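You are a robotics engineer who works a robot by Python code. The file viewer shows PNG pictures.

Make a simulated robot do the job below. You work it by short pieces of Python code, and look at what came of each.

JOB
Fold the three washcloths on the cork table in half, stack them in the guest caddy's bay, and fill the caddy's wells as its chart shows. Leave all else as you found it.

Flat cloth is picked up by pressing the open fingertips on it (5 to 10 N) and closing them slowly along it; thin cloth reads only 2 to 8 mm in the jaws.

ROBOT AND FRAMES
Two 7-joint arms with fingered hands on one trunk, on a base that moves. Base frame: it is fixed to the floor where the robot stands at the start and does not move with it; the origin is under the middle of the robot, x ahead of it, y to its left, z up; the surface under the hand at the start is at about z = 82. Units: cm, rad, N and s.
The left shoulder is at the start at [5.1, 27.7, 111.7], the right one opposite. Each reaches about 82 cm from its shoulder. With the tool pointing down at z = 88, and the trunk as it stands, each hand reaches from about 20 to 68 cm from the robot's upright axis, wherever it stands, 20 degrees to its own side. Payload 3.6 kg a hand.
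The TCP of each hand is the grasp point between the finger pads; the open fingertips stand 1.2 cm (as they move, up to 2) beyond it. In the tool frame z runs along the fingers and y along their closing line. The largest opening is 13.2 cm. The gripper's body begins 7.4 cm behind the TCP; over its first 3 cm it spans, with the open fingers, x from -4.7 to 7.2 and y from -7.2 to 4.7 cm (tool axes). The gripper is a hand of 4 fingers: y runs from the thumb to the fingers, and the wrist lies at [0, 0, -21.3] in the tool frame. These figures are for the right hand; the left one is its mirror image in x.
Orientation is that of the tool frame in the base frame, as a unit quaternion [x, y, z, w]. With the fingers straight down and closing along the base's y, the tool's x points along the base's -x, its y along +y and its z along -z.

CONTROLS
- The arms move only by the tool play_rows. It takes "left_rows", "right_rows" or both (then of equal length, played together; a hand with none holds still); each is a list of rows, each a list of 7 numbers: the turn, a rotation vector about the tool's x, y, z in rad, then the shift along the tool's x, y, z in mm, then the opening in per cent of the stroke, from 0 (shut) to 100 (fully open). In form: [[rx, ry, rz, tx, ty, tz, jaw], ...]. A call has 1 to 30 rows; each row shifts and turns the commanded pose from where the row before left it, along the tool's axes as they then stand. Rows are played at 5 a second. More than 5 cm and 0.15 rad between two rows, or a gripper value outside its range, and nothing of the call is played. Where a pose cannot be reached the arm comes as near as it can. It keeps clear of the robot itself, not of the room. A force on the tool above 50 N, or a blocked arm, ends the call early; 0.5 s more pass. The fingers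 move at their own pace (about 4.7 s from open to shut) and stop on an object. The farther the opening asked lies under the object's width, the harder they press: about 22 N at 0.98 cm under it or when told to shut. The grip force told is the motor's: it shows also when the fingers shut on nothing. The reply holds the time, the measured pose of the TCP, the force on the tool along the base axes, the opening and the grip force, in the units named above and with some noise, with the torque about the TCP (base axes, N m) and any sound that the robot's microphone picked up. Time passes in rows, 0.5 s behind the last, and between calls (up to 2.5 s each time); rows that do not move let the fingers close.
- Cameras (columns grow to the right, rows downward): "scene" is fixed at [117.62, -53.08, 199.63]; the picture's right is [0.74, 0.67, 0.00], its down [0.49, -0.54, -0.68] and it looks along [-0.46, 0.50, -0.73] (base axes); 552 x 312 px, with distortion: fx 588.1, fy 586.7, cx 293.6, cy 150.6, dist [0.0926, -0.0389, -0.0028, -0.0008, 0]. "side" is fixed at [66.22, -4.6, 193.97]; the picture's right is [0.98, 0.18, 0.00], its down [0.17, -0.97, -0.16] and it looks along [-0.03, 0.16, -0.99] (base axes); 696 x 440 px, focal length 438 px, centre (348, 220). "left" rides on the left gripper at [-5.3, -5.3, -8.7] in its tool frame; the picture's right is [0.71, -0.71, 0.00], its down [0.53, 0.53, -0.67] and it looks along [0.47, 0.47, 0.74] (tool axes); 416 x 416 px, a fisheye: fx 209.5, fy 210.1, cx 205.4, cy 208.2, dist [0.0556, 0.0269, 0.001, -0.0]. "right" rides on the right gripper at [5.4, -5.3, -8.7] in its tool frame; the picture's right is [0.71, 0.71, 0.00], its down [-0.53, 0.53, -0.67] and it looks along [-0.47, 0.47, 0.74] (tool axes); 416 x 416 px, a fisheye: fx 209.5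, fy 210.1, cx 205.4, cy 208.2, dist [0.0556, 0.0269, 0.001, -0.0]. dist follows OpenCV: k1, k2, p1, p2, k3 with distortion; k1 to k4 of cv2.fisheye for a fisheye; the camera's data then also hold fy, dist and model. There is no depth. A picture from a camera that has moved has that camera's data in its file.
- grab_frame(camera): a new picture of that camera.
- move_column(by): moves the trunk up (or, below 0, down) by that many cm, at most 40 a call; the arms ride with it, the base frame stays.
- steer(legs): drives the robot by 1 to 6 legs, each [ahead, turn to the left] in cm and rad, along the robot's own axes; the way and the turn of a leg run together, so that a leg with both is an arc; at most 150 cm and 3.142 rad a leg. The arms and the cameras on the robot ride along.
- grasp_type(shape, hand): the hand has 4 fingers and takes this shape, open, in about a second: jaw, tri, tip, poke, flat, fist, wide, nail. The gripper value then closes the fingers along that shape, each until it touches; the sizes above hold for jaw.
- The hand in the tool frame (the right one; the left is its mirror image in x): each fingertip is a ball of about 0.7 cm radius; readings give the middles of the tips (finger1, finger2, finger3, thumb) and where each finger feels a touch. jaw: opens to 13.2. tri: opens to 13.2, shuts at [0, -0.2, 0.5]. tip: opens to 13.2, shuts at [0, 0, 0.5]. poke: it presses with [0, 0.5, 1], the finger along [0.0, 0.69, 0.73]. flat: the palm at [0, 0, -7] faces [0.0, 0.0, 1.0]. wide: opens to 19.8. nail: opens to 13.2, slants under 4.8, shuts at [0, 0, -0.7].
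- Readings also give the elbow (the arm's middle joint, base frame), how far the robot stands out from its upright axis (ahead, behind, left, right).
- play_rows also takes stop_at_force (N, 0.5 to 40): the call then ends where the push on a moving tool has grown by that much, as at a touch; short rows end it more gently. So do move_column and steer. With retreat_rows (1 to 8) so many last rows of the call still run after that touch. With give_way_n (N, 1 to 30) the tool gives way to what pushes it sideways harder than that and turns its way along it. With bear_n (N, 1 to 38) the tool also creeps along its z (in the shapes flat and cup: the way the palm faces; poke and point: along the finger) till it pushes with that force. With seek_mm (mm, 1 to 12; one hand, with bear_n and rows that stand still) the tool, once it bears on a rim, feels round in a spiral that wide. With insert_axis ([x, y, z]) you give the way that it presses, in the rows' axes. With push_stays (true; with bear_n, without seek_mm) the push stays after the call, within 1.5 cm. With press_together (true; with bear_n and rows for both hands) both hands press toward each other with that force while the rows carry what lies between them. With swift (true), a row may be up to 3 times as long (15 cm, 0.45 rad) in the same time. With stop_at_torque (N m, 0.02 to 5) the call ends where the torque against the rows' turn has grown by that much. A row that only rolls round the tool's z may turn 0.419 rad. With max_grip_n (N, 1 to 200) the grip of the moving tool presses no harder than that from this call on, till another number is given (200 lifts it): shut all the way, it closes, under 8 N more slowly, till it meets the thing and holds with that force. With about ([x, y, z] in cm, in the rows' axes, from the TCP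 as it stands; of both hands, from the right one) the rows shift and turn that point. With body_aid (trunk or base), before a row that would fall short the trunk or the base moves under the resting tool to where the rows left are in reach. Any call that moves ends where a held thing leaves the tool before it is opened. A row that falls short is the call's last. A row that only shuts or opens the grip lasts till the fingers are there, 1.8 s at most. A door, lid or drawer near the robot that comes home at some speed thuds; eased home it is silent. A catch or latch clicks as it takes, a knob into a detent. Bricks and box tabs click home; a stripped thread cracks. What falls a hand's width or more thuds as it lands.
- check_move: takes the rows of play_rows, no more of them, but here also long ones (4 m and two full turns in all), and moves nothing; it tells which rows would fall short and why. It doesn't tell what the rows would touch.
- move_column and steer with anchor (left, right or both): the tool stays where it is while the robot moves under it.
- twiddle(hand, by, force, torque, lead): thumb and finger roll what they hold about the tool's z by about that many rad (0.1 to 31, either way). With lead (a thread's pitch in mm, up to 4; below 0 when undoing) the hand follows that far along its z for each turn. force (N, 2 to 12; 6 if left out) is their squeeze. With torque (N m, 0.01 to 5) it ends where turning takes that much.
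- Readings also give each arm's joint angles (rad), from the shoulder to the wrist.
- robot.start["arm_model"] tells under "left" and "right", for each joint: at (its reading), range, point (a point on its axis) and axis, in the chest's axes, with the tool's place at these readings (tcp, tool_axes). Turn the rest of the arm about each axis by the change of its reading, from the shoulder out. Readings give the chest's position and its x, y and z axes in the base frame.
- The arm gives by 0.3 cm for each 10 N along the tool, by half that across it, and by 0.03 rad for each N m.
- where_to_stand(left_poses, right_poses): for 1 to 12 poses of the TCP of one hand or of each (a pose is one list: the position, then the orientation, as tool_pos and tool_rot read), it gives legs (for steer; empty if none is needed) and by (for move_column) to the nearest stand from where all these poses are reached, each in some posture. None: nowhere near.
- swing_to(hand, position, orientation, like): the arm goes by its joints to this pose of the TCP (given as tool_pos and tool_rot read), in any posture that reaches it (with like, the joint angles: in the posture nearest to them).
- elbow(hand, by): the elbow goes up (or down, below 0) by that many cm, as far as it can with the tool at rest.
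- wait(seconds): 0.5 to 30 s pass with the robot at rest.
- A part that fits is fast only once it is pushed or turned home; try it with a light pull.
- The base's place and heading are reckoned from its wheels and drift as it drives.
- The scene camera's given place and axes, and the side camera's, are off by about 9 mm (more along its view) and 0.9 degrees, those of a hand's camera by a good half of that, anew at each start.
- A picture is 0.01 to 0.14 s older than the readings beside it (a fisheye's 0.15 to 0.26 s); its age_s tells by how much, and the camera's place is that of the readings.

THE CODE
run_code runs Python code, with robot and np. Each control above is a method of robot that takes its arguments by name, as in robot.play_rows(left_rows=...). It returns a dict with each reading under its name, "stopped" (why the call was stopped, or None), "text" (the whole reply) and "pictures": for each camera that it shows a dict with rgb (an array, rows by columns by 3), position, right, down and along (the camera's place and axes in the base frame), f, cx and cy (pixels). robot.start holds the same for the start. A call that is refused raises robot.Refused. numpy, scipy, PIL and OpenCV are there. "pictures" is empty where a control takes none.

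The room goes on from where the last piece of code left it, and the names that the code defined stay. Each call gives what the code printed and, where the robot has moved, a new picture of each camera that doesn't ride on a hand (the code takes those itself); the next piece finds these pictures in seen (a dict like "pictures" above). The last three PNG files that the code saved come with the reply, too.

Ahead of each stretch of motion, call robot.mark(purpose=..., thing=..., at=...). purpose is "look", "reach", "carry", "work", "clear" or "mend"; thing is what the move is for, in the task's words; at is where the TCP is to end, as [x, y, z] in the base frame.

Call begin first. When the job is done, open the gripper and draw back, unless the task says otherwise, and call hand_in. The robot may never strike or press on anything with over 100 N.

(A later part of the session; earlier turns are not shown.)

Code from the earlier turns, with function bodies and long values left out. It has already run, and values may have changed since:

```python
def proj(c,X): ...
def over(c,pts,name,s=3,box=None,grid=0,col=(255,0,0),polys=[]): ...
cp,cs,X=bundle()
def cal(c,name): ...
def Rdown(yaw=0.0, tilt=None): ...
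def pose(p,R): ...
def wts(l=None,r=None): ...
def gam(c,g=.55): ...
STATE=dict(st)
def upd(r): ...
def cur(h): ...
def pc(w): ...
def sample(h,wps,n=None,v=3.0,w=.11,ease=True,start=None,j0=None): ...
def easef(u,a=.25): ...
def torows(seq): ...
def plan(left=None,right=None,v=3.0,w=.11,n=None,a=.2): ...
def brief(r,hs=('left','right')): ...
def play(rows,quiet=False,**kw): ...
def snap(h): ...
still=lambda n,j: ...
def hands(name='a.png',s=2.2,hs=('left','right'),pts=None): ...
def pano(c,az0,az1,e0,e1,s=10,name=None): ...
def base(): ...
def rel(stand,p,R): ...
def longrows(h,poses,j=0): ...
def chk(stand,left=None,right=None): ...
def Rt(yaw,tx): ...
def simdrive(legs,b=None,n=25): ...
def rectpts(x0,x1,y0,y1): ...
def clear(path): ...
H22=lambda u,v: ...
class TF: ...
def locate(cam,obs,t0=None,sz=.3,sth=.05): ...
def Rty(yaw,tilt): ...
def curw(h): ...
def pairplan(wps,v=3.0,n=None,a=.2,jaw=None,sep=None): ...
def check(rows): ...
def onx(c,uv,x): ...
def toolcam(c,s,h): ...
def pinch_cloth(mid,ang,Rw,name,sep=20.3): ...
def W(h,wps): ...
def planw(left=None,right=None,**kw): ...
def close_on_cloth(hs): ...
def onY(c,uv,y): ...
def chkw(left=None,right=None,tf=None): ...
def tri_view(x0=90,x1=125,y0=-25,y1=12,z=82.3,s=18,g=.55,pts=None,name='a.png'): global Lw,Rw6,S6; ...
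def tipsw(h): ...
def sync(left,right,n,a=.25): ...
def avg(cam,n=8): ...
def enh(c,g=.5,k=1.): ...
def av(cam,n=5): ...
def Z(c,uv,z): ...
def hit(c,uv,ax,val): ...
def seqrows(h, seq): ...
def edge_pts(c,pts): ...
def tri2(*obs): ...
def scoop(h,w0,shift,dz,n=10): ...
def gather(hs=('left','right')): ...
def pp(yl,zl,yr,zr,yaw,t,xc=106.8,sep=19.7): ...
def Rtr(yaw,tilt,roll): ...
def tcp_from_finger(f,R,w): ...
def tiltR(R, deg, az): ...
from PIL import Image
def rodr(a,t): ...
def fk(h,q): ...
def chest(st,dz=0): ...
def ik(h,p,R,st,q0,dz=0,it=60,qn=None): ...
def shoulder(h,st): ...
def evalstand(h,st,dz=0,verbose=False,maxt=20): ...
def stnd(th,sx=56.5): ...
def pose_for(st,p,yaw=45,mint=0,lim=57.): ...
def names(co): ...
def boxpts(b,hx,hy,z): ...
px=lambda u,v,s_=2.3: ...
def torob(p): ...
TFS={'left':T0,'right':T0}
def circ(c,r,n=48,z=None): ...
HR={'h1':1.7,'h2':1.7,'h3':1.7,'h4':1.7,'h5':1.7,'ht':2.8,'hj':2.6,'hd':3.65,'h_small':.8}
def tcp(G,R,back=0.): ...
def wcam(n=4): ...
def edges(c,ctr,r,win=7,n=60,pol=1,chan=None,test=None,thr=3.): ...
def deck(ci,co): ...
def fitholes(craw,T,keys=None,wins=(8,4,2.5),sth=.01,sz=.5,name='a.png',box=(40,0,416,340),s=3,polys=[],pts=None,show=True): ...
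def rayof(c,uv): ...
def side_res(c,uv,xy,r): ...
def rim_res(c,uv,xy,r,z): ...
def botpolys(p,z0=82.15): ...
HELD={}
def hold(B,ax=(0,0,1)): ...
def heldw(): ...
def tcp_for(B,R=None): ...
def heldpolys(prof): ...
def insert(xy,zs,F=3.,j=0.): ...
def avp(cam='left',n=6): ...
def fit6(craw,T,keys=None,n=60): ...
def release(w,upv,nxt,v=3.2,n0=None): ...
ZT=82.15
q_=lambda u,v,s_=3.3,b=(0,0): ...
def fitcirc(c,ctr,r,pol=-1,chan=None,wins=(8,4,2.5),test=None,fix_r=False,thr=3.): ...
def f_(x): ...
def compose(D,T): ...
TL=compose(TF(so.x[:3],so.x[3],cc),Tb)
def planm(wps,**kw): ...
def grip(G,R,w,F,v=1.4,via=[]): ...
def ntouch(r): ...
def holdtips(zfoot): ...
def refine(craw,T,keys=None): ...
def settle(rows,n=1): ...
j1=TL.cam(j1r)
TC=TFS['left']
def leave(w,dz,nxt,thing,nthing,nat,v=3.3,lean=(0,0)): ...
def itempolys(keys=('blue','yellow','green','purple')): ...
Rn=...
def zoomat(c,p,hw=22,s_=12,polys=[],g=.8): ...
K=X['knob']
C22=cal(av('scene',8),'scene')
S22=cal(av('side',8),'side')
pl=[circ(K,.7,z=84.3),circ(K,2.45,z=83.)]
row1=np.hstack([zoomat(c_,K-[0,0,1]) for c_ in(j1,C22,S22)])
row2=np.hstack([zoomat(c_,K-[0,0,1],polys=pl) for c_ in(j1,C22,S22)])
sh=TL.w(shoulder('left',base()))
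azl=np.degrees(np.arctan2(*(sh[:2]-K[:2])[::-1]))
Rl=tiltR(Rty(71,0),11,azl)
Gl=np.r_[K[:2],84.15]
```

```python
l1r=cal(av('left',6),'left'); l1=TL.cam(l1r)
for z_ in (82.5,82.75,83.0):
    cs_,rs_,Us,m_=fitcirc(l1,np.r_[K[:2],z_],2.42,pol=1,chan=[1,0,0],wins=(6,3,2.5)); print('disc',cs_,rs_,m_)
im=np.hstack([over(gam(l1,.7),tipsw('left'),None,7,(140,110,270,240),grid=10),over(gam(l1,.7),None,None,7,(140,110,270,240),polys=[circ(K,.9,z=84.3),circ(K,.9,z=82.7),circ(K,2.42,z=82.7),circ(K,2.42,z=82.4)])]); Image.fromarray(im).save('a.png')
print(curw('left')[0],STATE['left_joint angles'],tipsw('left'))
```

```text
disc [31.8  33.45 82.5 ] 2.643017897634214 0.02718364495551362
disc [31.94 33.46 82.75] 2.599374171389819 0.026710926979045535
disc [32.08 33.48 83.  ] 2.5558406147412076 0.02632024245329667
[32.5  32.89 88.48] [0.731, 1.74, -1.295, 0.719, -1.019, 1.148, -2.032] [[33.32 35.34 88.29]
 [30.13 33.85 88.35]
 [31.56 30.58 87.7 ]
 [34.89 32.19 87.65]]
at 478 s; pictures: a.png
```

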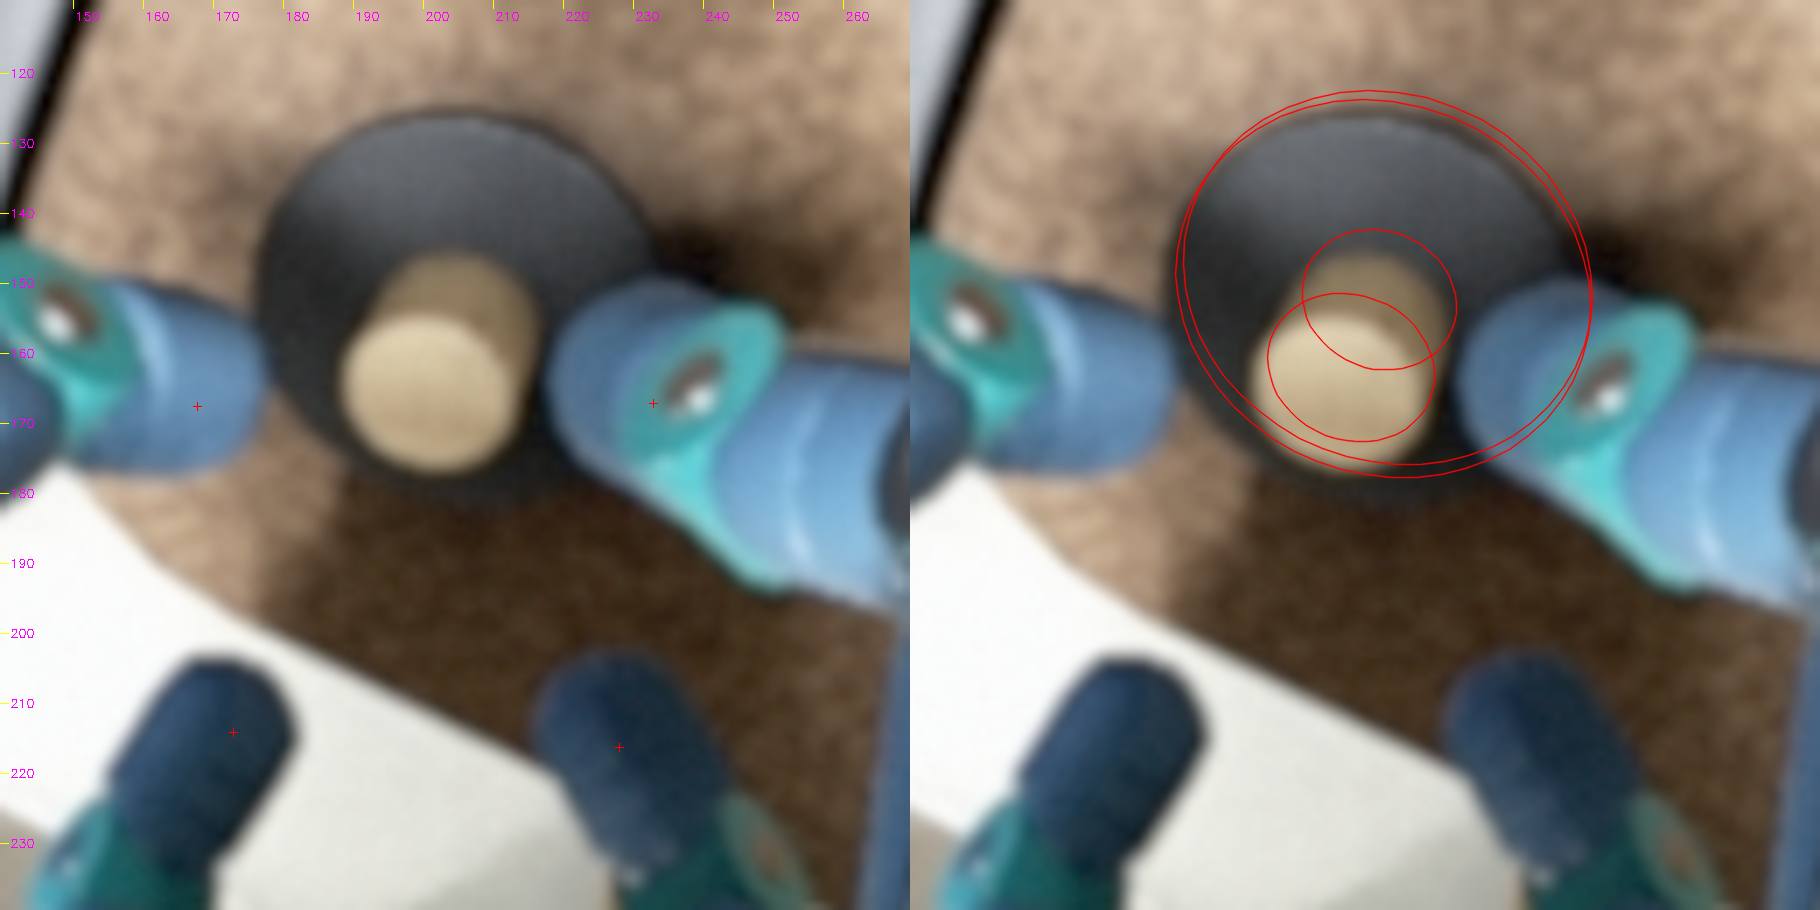

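```python
xy=np.array([32.26,33.52])
p,R=curw('left'); g0=p+.5*R.apply([0,0,1])
zs=[87.5,87.0,86.5,86.0,85.55,85.2,84.95,84.75,84.6,84.45,84.3,84.15,84.0,83.85]
seq=[]
for i,z in enumerate(zs):
    u=min(1,(i+1)/5); seq.append((tcp(np.r_[g0[:2]+(xy-g0[:2])*u,z],Rl),Rl,pc(3.8-.9*min(1,(i+1)/2))))
r=play({'left_rows':seqrows('left',seq)},stop_at_force=2.5)
print(tipsw('left'))
```

```text
t 481.2 stopped: stopped in row 13 (left hand): the force on the tool changed by as much as was asked; the commanded pose now lies on the row's line, as far along as the tool got
  left pos [31.63, 34.21, 85.06] rot [-0.583, 0.807, 0.094, 0.016] F [0.2, 0.2, 1.2] w 3.01 gf 0.0 elb [41.6, 3.48, 112.3]
  + left_touch [None, None, [1.97, -0.39, 1.32], [0.37, -2.38, 1.3]]
  + left joints allow a turn about the tool's z of [0.873, -5.061]
  + stopped in row 13 (left hand) the force on the tool changed by as much as was asked; the commanded pose now lies on the row's line, as far along as the tool got
[[33.07 35.43 84.72]
 [30.36 34.12 84.7 ]
 [31.59 31.55 84.19]
 [34.32 32.83 84.06]]
at 481 s; pictures: scene, side
```

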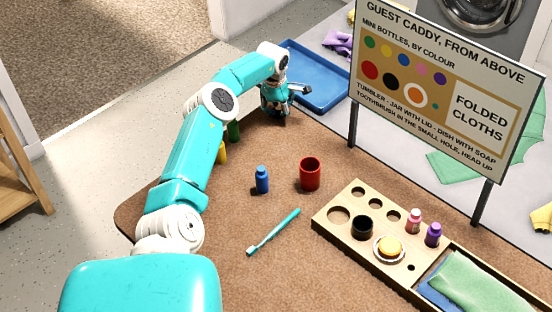

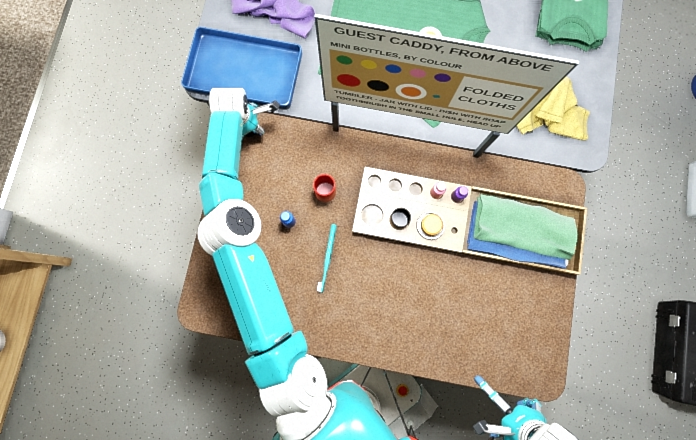

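```python
r=play({'left_rows':still(1,0.)},max_grip_n=6)
print(r['left_fingertips'],tipsw('left'))
l2r=cal(av('left',6),'left'); l2=TL.cam(l2r)
c_=tipsw('left').mean(0)
im=np.hstack([over(gam(l2,.6),tipsw('left'),None,7,(135,125,265,255),grid=10),over(gam(l2,.6),None,None,7,(135,125,265,255),polys=[circ(c_,.9,z=84.9),circ(c_,.9,z=83.3),circ(c_,2.48,z=83.3)])]); Image.fromarray(im).save('a.png')
```

```text
t 482.6 stopped: None
  left pos [31.6, 34.22, 85.01] rot [-0.583, 0.807, 0.094, 0.016] F [-0.1, 0.0, 0.1] w 1.57 gf 6.4 elb [41.6, 3.48, 112.3]
  + left_mean force [0.09, -0.03, 0.6]
  + left_touch [[-0.9, -0.02, 0.46], [0.02, 1.0, 0.47], [0.97, -0.03, 0.55], [0.03, -0.98, 0.45]]
  + right_mean force [0.05, -0.67, -0.1]
  + left joints allow a turn about the tool's z of [0.873, -5.061]
[[-1.28, 0.0, 0.53], [-0.01, 1.42, 0.54], [1.31, 0.04, 0.45], [0.08, -1.25, 0.55]] [[32.71 34.68 84.53]
 [30.96 33.94 84.53]
 [31.84 32.26 84.26]
 [33.44 33.03 84.16]]
at 483 s; pictures: scene, side, a.png
```

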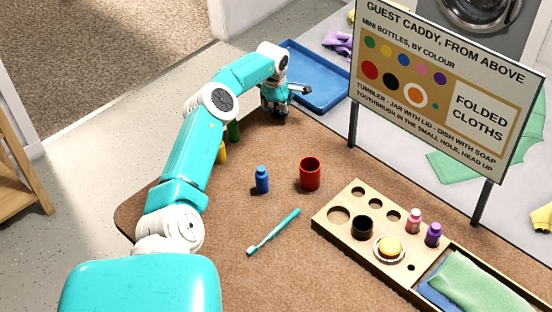

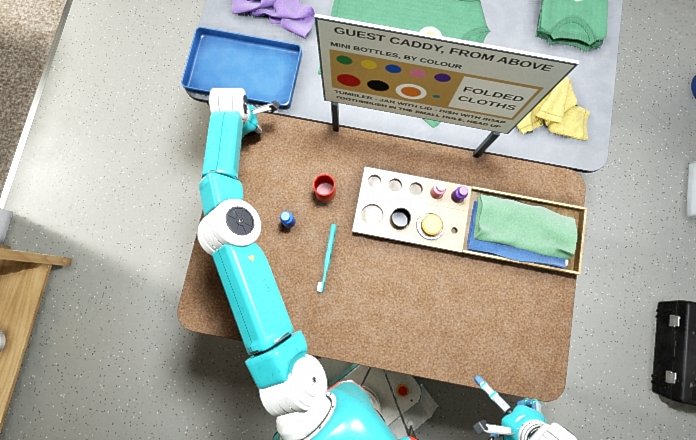

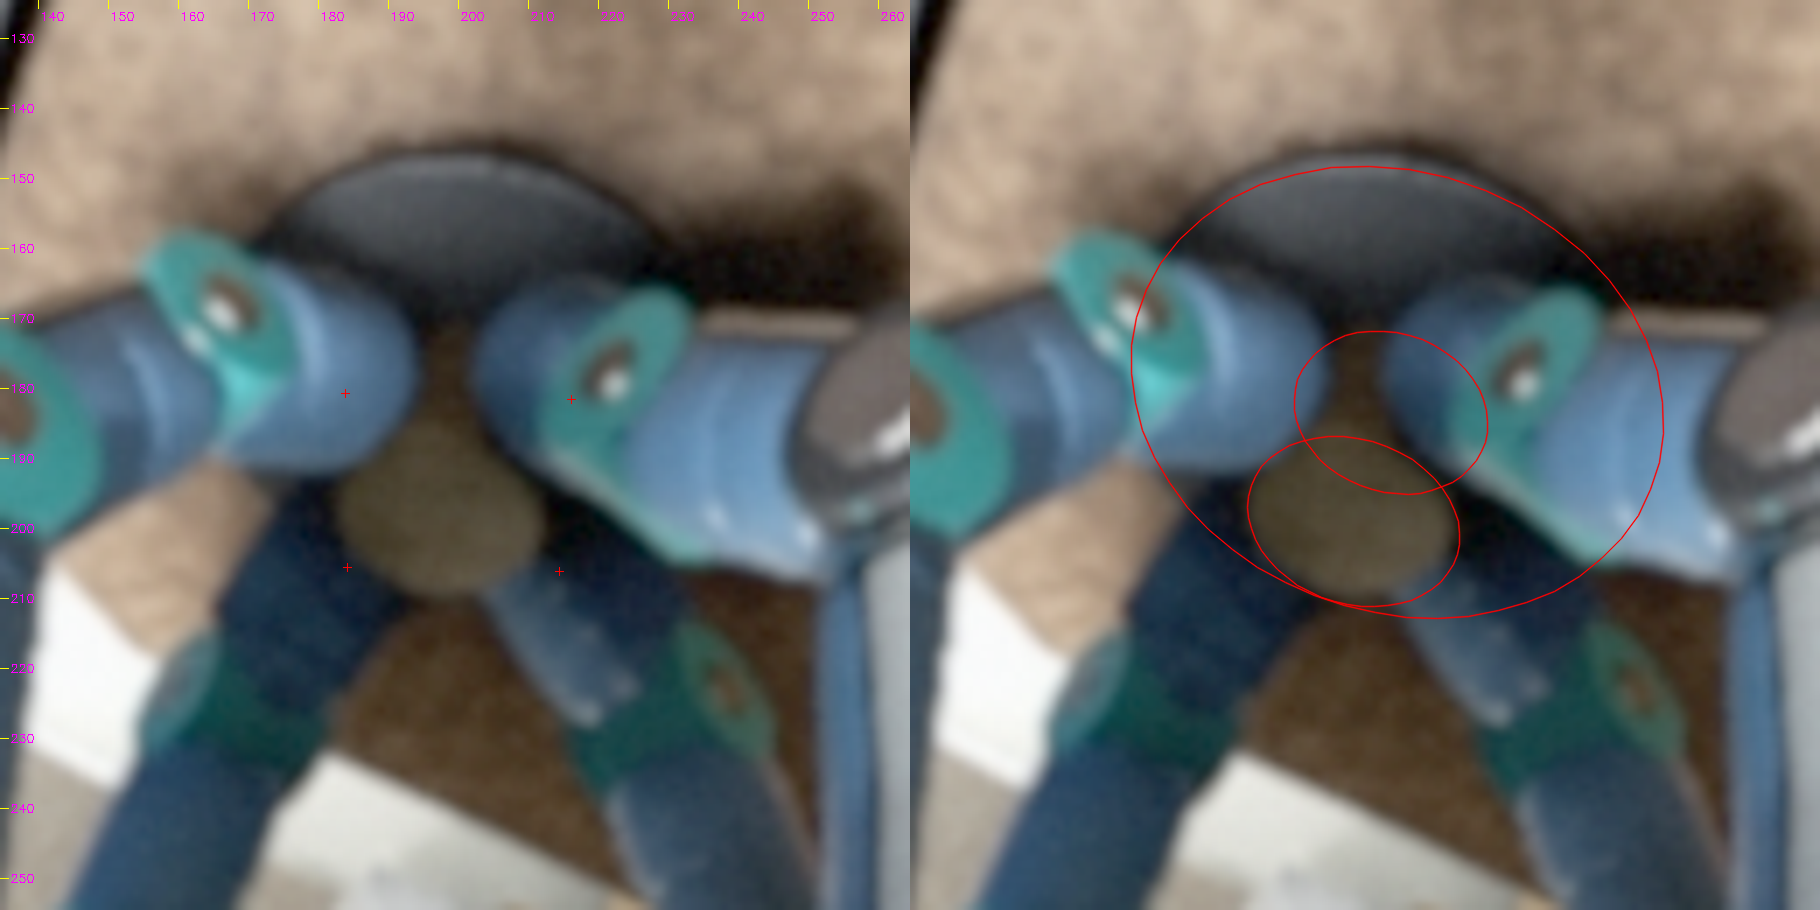

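```python
holdtips(82.95)
rows=settle(planm([(TL,tcp_for([32.6,33.1,86],Rl),Rl,0),(TL,tcp_for([42,29,91],Rl),Rl,0),(TC,tcp_for([60,21.5,92.2],Rl),Rl,0),(TC,tcp_for([74,16,91.4],Rl),Rl,0),(TC,tcp_for([X['hj'][0]+.1,X['hj'][1]+.05,89.5],Rl),Rl,0)],v=3.1))
print(len(rows['left_rows']))
if check(rows):
    robot.mark(purpose='carry',thing='lid onto the jar',at=[float(x) for x in TC.o(tcp_for([*X['hj'][:2],88.2]))])
    r=play(rows); TFS['left']=TC
```

```text
held at [32.24 33.48 84.37] [ 0.22 -0.14  1.91]
22
['every row is in reach']
t 487.2 stopped: None
  left pos [75.54, 16.75, 91.33] rot [-0.581, 0.809, 0.092, 0.016] F [-0.2, 0.0, -0.1] w 1.57 gf 6.3 elb [48.9, 7.19, 114.31]
  + left_touch [[-0.89, 0.02, 0.47], [-0.07, 0.93, 0.37], [0.78, -0.03, 0.5], [0.03, -0.88, 0.52]]
  + left joints allow a turn about the tool's z of [2.443, -3.316]
at 487 s; pictures: scene, side
```

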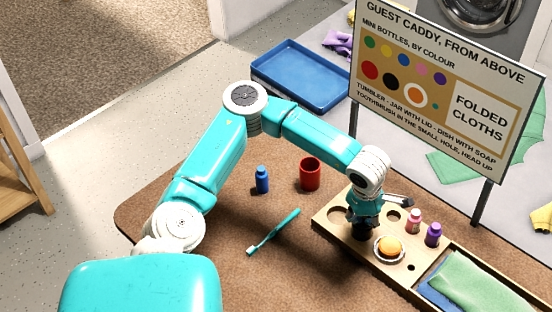

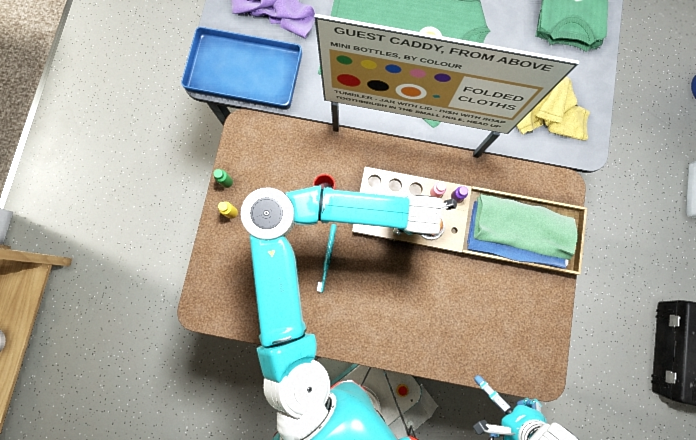

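```python
l3r=cal(av('left',6),'left')
keys_=['h1','h2','h3','ht']
Tn,E=fitholes(l3r,TC,keys_,show=False,sz=.15); TFS['left']=Tn; l3=Tn.cam(l3r)
print(heldw(),X['hj'],tipsw('left').mean(0))
LIDP=[(2.48,.35),(2.48,0),(.9,1.95)]
im=np.hstack([over(gam(l3,.7),None,None,3,(40,20,380,320),grid=20,polys=[circ(X[k],HR[k]) for k in HR]),over(gam(l3,.5),None,None,6.9233,(135,105,265,235),polys=heldpolys(LIDP)+[circ(X['hj'],2.44,z=87.7),circ(X['hj'],2.62)])]); Image.fromarray(im).save('a.png')
over(gam(l3,.45),None,'b.png',9,(140,105,265,200),grid=10)
```

```text
fit d [-0.11  0.04  0.05 -0.01  0.21] mad 0.16 [('h1', 39), ('h2', 60), ('h3', 42), ('ht', 16)]
(array([76.19, 15.33, 89.58]), array([-0.,  0.,  1.])) [76.15 15.24 84.49] [76.19 15.33 91.  ]
at 487 s; pictures: a.png, b.png
```

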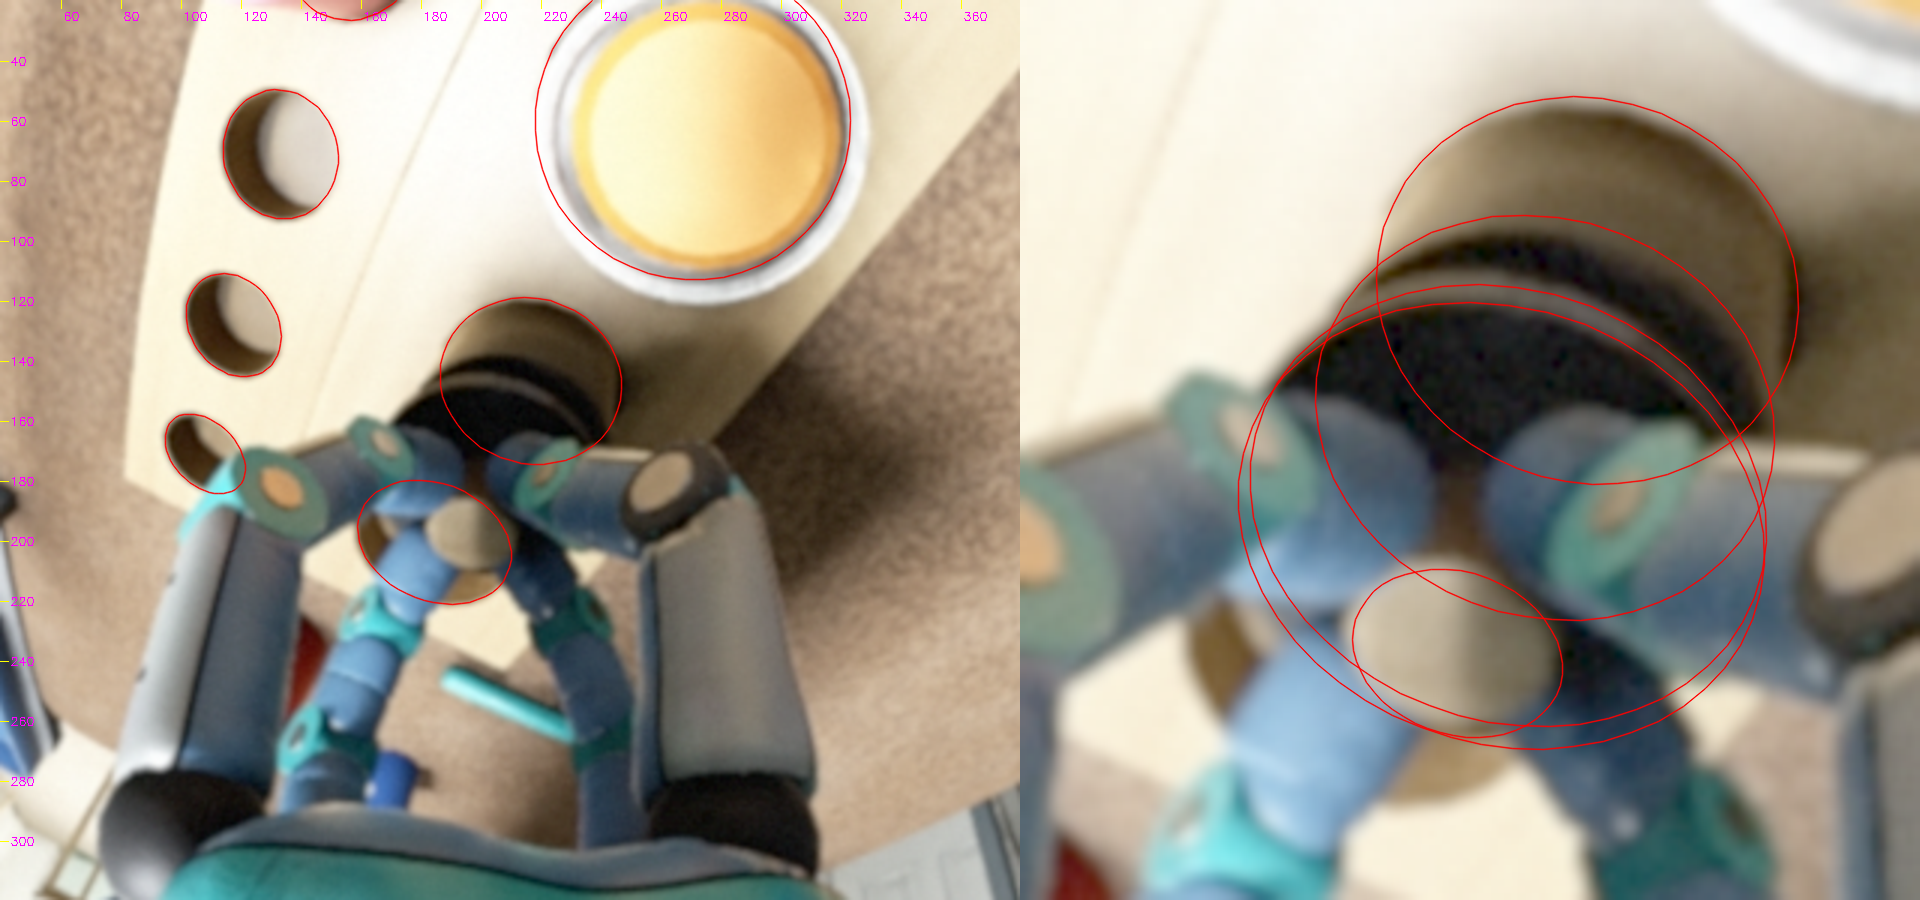

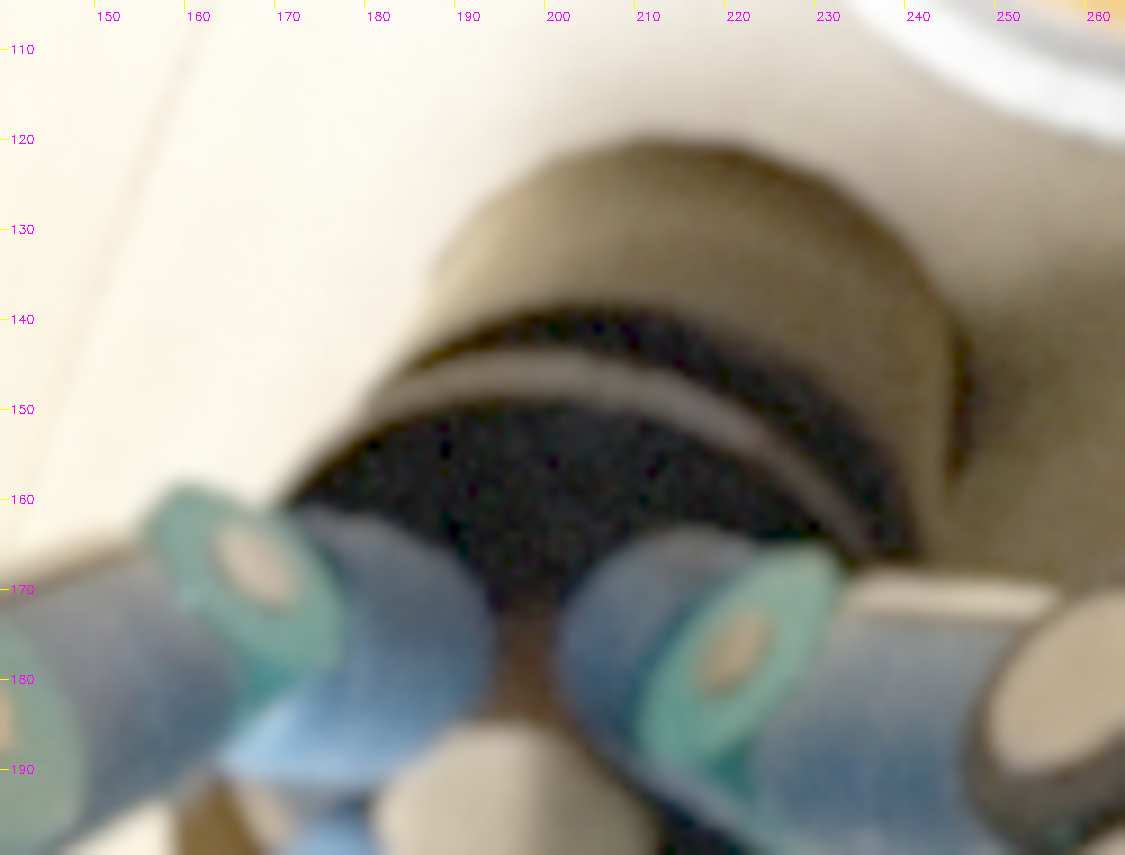

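```python
f0=heldw()[0]
r=insert(f0[:2]+[-.11,-.07],[f0[2]-d for d in (.35,.7,.95,1.15,1.3,1.45,1.6,1.75,1.9,2.05,2.2)],F=3.0)
```

```text
t 489.3 stopped stopped in row 8 (left hand): the force on the tool changed by as much as was asked; the commanded pose now lies on the row's line, as far along as the tool got F [0.2, 0.1, 1.9] w 1.57 foot [76.03 15.21 88.27] [('left_touch', [[-0.88, -0.01, 0.37], [-0.03, 0.89, 0.46], [0.87, 0.03, 0.47], [-0.02, -0.88, 0.48]]), ('stopped in row 8 (left hand)', "the force on the tool changed by as much as was asked; the commanded pose now lies on the row's line, as far along as the tool got")]
at 489 s; pictures: scene, side
```

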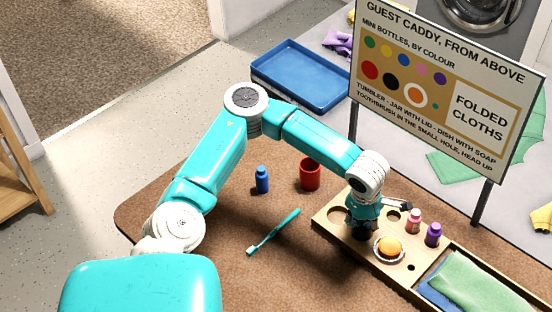

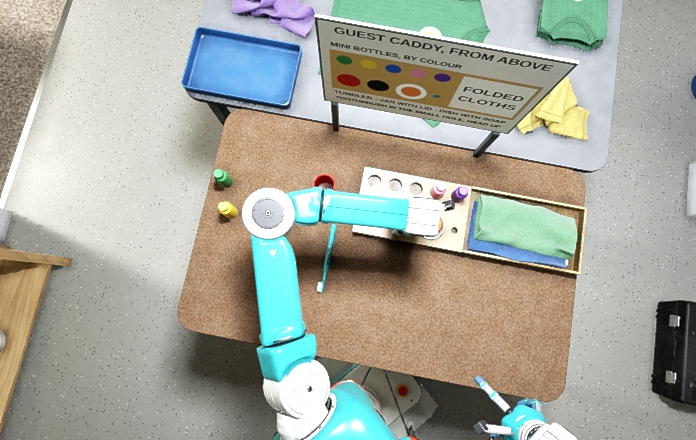

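```python
l4r=cal(av('left',6),'left')
Tn,E=fitholes(l4r,Tn,keys_,show=False,sz=.15); TFS['left']=Tn; l4=Tn.cam(l4r)
print(heldw())
over(gam(l4,.45),None,'b.png',9,(140,115,265,215),grid=10)
C23=cal(av('scene',6),'scene')
Image.fromarray(zoomat(C23,[76.15,15.24,88],hw=30,s_=12,g=.55)).save('a.png')
```

```text
fit d [ 0.13 -0.05 -0.15  0.    0.26] mad 0.25 [('h1', 41), ('h2', 60), ('h3', 53), ('ht', 23)]
(array([76.16, 15.17, 88.12]), array([0., 0., 1.]))
at 489 s; pictures: b.png, a.png
```

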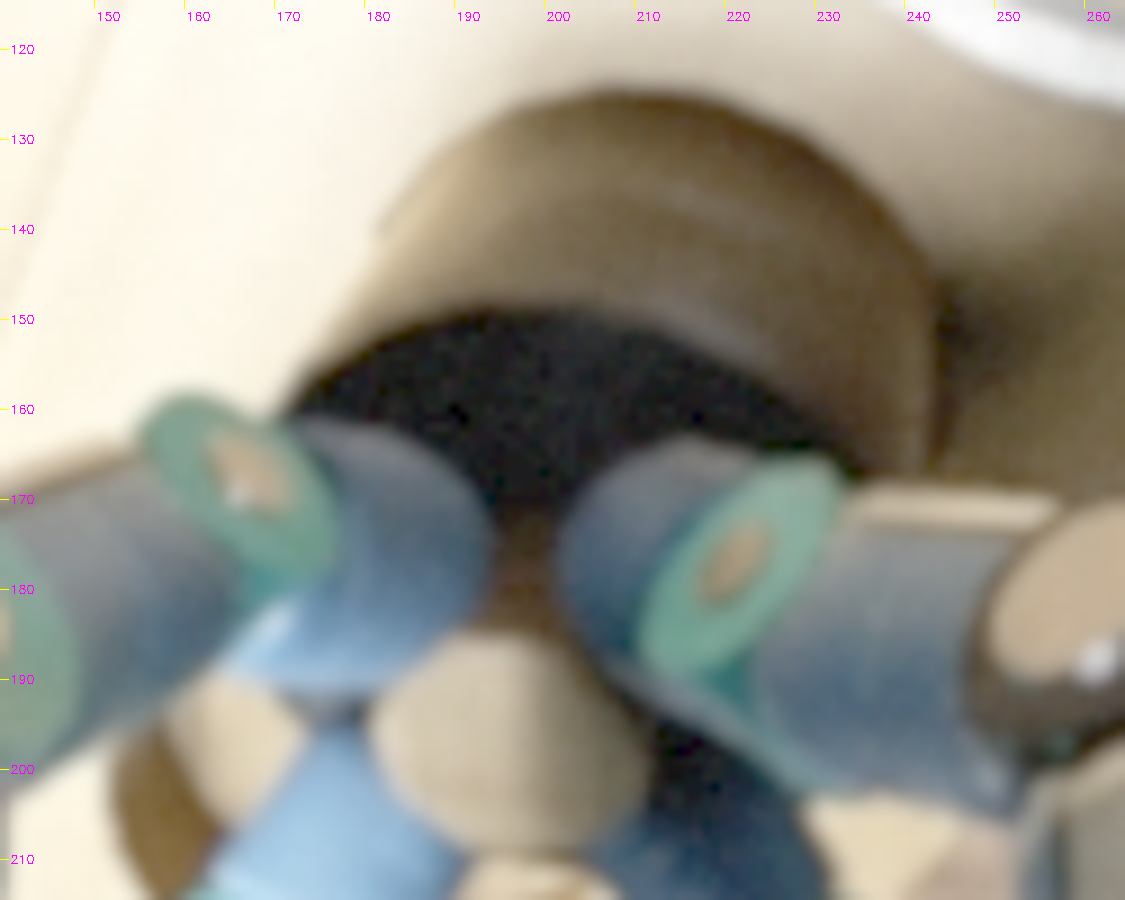

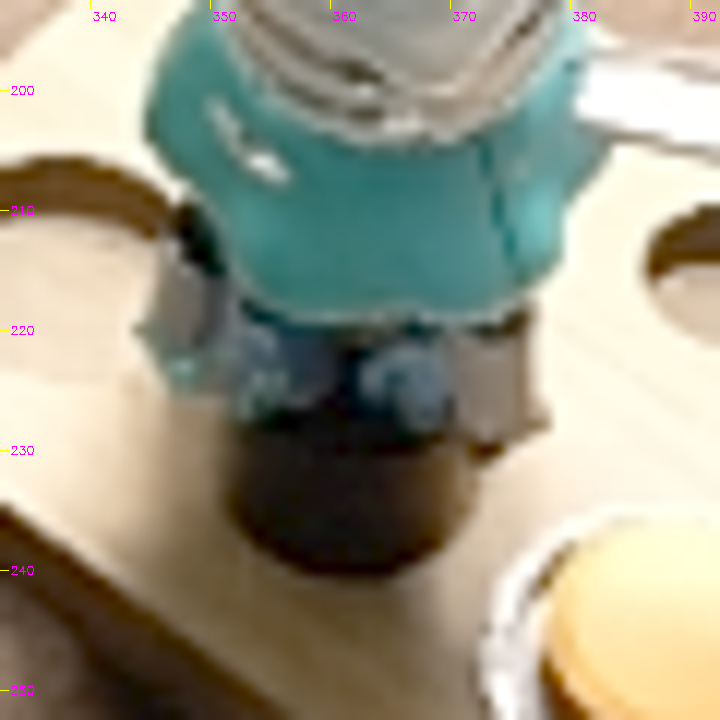

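```python
TC=TFS['left']
Rt=Rty(45,0)
r=leave(2.6,3.0,[(TL,np.r_[X['tumb'][:2]+[1.5,-.3],94.0],Rt,pc(7.0)),(TL,np.r_[X['tumb'][:2],93.4],Rt,pc(7.2))],'jar lid','red tumbler',TL.o(np.r_[X['tumb'][:2],89.2]),v=3.0,lean=(.1,-.3))
TFS['left']=TL
```

```text
opened 2.48 None [-0.1, 0.2, 2.8] [None, None, [1.59, -0.41, 1.17], [0.36, -1.94, 1.13]] []
13 rows
['every row is in reach']
t 494.1 stopped: None
  left pos [55.36, 20.85, 93.56] rot [-0.388, 0.922, 0.001, 0.001] F [0.2, 0.0, 0.0] w 7.1 gf 0.2 elb [38.31, -1.8, 121.48]
  + left joints allow a turn about the tool's z of [1.396, -4.538]
at 494 s; pictures: scene, side
```

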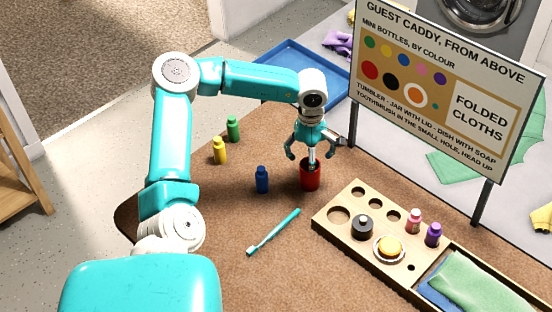

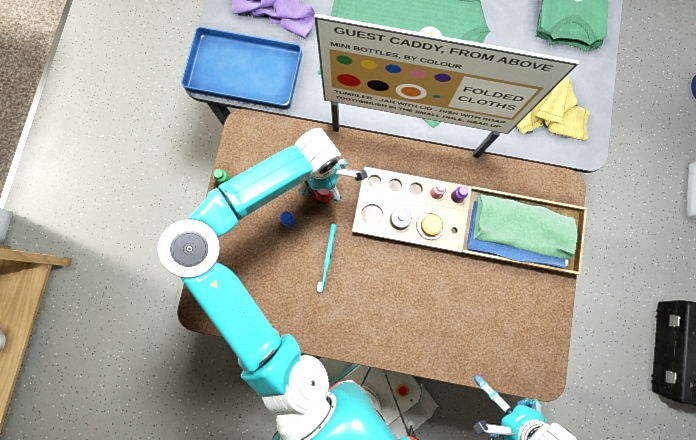

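```python
t1r=cal(av('left',6),'left'); t1=TL.cam(t1r)
for z_ in (89.4,89.65,89.9):
    cs_,rs_,Us,m_=fitcirc(t1,np.r_[X['tumb'][:2],z_],2.65,pol=-1,chan=[1,-1,0],wins=(6,3,2.5)); print('tumb',cs_,rs_,m_)
over(gam(t1,.8),None,'a.png',3.3,(0,0,416,320),grid=20,polys=itempolys(('blue','yellow','green'))[:-2]+[circ(X['tumb'],2.65),circ(X['tumb'],2.65,z=ZT+.1)]+[circ(X[k],HR[k]) for k in HR])
C23=cal(av('scene',6),'scene'); S23=cal(av('side',6),'side')
Image.fromarray(np.hstack([zoomat(c_,[78,15.24,87],hw=36,s_=11,g=.6) for c_ in(C23,S23)])).save('b.png')
```

```text
tumb [55.74 19.97 89.4 ] 2.7912184099152317 0.017396808162858157
tumb [55.89 19.96 89.65] 2.7392038936878347 0.01715006058156665
tumb [56.04 19.95 89.9 ] 2.6871906484402914 0.01694353858895825
at 494 s; pictures: a.png, b.png
```

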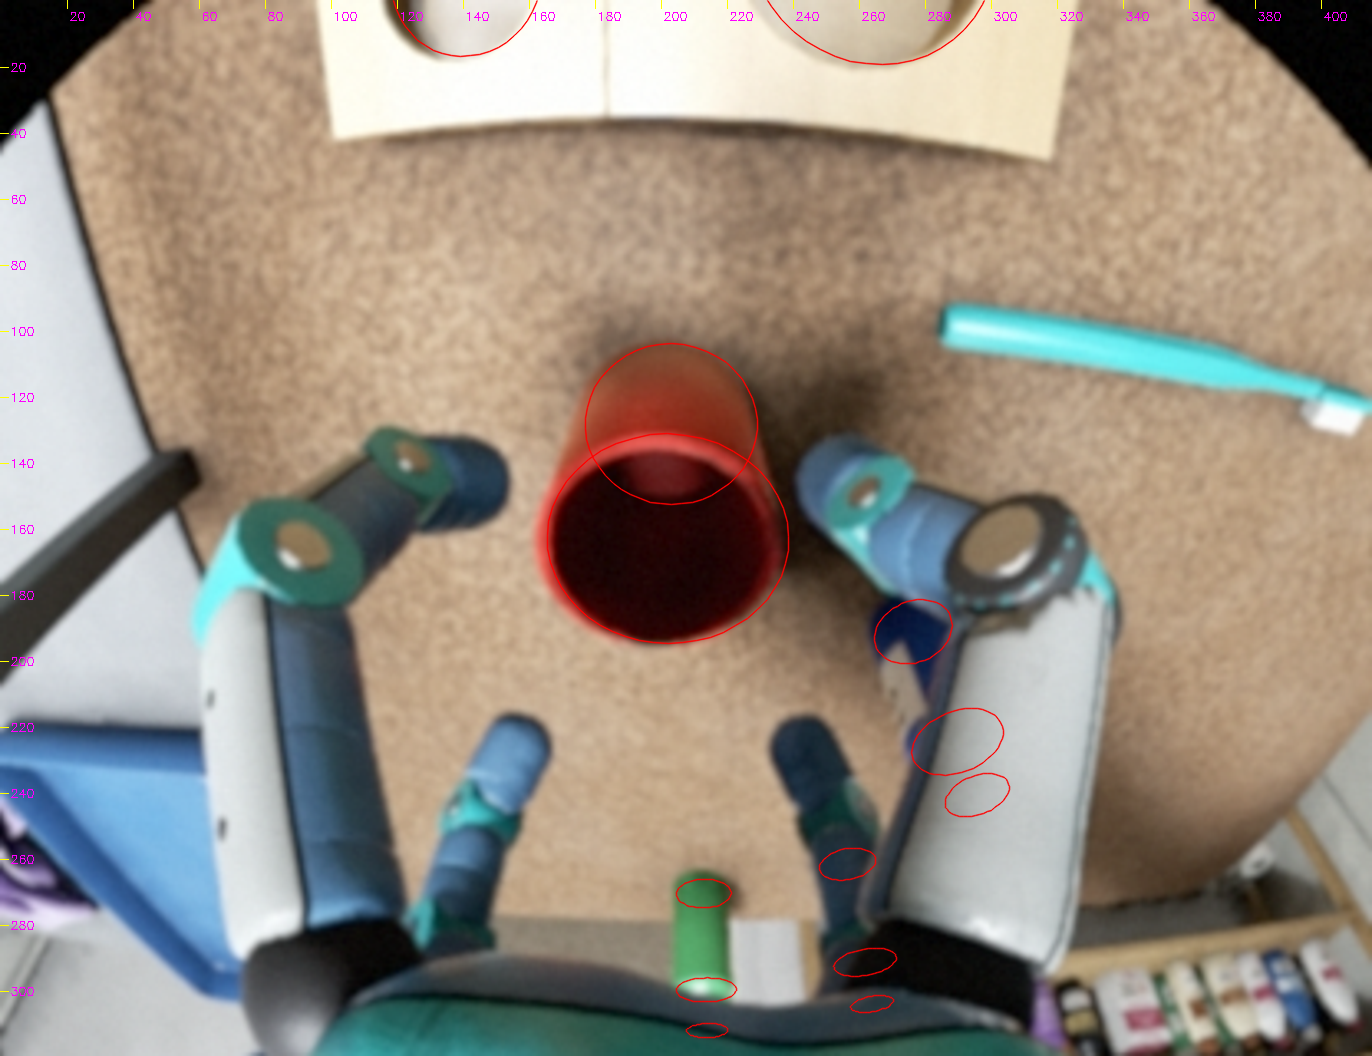

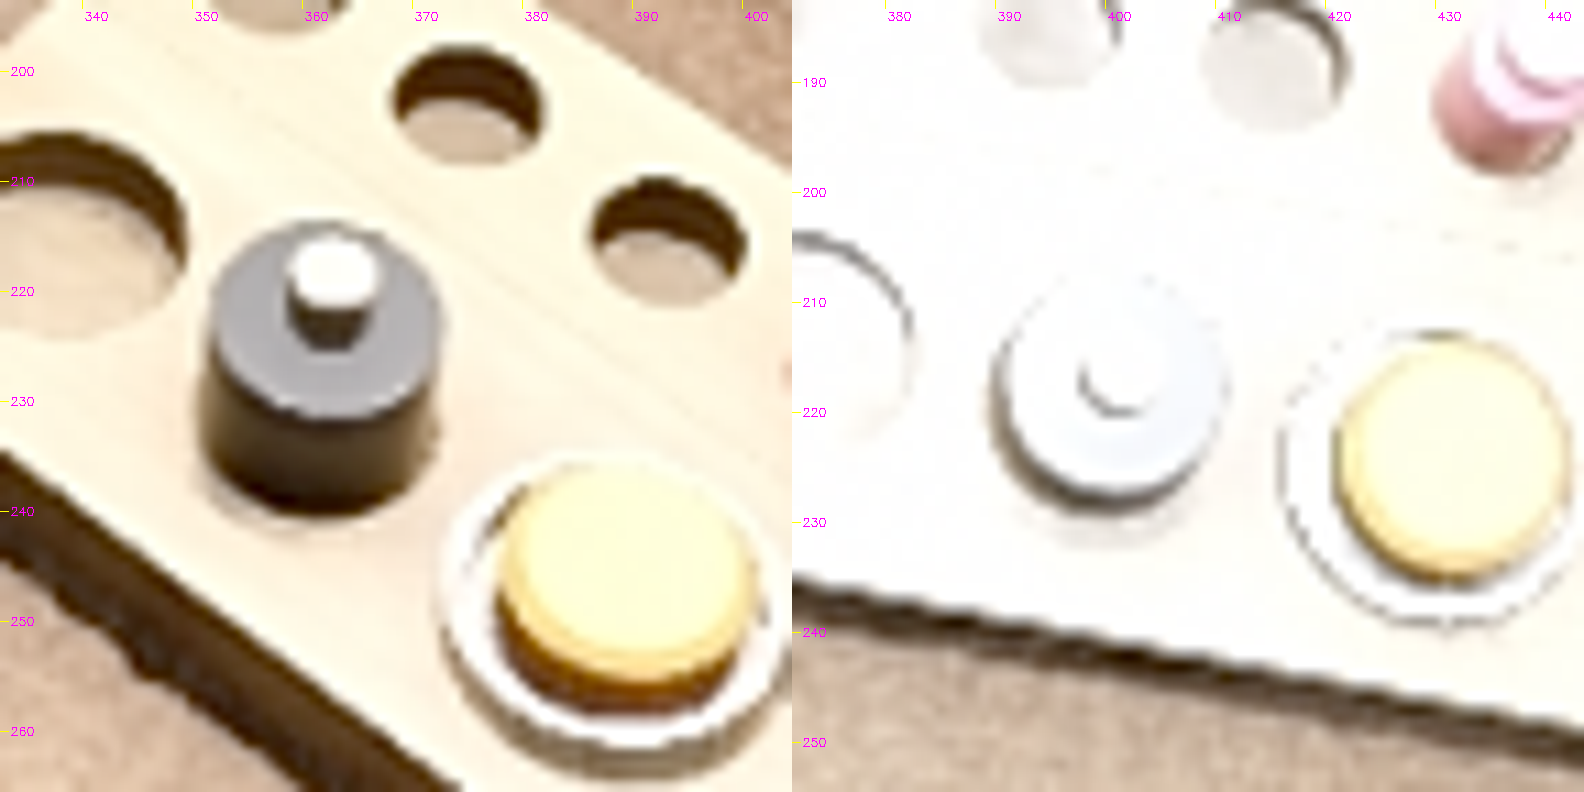

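```python
G=np.array([56.11,19.95,88.7])
r=grip(G,Rt,6.8,8,v=1.3)
if not r['stopped'] and ntouch(r)==4 and 4.4<r['left_gripper_width']<5.5:
    holdtips(82.4); HELD['ax']=np.array([0,0,-1.])
    rows=settle(planm([(TL,tcp_for([56.6,19.8,85.0],Rt),Rt,0),(TL,tcp_for([60.5,18.4,86.8],Rt),Rt,0),(TC,tcp_for([67.3,15.9,86.6],Rt),Rt,0),(TC,tcp_for([X['ht'][0]+.1,X['ht'][1],85.7],Rt),Rt,0)],v=2.1))
    print(len(rows['left_rows']))
    if check(rows):
        robot.mark(purpose='carry',thing='red tumbler to its well',at=[float(x) for x in TC.o(tcp_for([*X['ht'][:2],83]))])
        r=play(rows); TFS['left']=TC
```

```text
t 496.6 stopped None w 4.93 gf 8.3 F [0.1, -0.1, 0.1] touch [[-2.64, 0.14, 0.53], [0.09, 2.82, 0.49], [2.72, 0.1, 0.49], [-0.02, -2.66, 0.5]] tips [[-3.05, 0.03, 0.56], [0.04, 3.32, 0.42], [3.08, -0.07, 0.44], [0.04, -3.03, 0.55]]
held at [56.03 19.99 88.7 ] [0.03 0.05 6.79]
11
['every row is in reach']
t 499.3 stopped: None
  left pos [68.37, 16.81, 92.39] rot [-0.388, 0.922, 0.0, 0.0] F [0.0, 0.1, -0.4] w 4.93 gf 8.2 elb [42.79, 3.51, 117.4]
  + left_touch [[-2.74, 0.09, 0.46], [0.01, 2.83, 0.57], [2.6, 0.11, 0.48], [0.0, -2.56, 0.49]]
  + left joints allow a turn about the tool's z of [1.745, -4.014]
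at 499 s; pictures: scene, side
```

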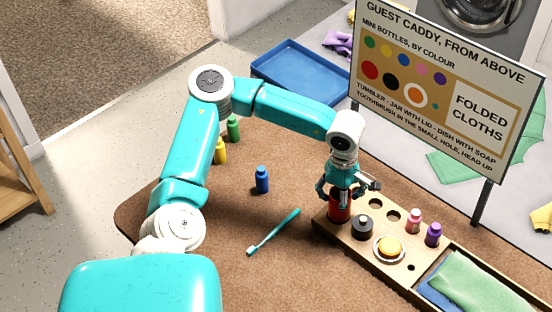

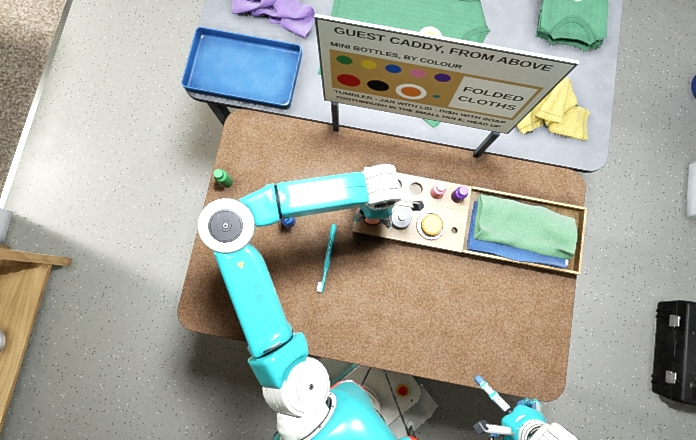

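```python
t3r=cal(av('left',6),'left')
keys_=['h1','h2','h3','ht']
Tn,E=fitholes(t3r,TC,keys_,show=False,sz=.15); TFS['left']=Tn; t3=Tn.cam(t3r)
print(heldw(),X['ht'],tipsw('left').mean(0))
TUMP=[(2.62,0),(2.62,7.6)]
im=np.hstack([over(gam(t3,.8),None,None,3,(40,20,380,320),grid=20,polys=[circ(X[k],HR[k]) for k in HR]),over(gam(t3,.6),None,None,6,(130,100,280,250),polys=heldpolys(TUMP)+[circ(X['ht'],2.82)])]); Image.fromarray(im).save('a.png')
over(gam(t3,.55),None,'b.png',9,(145,105,260,190),grid=10)
```

```text
fit d [-0.13  0.03  0.01  0.    0.51] mad 0.17 [('h1', 27), ('h2', 59), ('h3', 56), ('ht', 30)]
(array([69.06, 15.4 , 85.64]), array([0., 0., 1.])) [68.97 15.36 84.49] [69.05 15.41 91.94]
at 499 s; pictures: a.png, b.png
```

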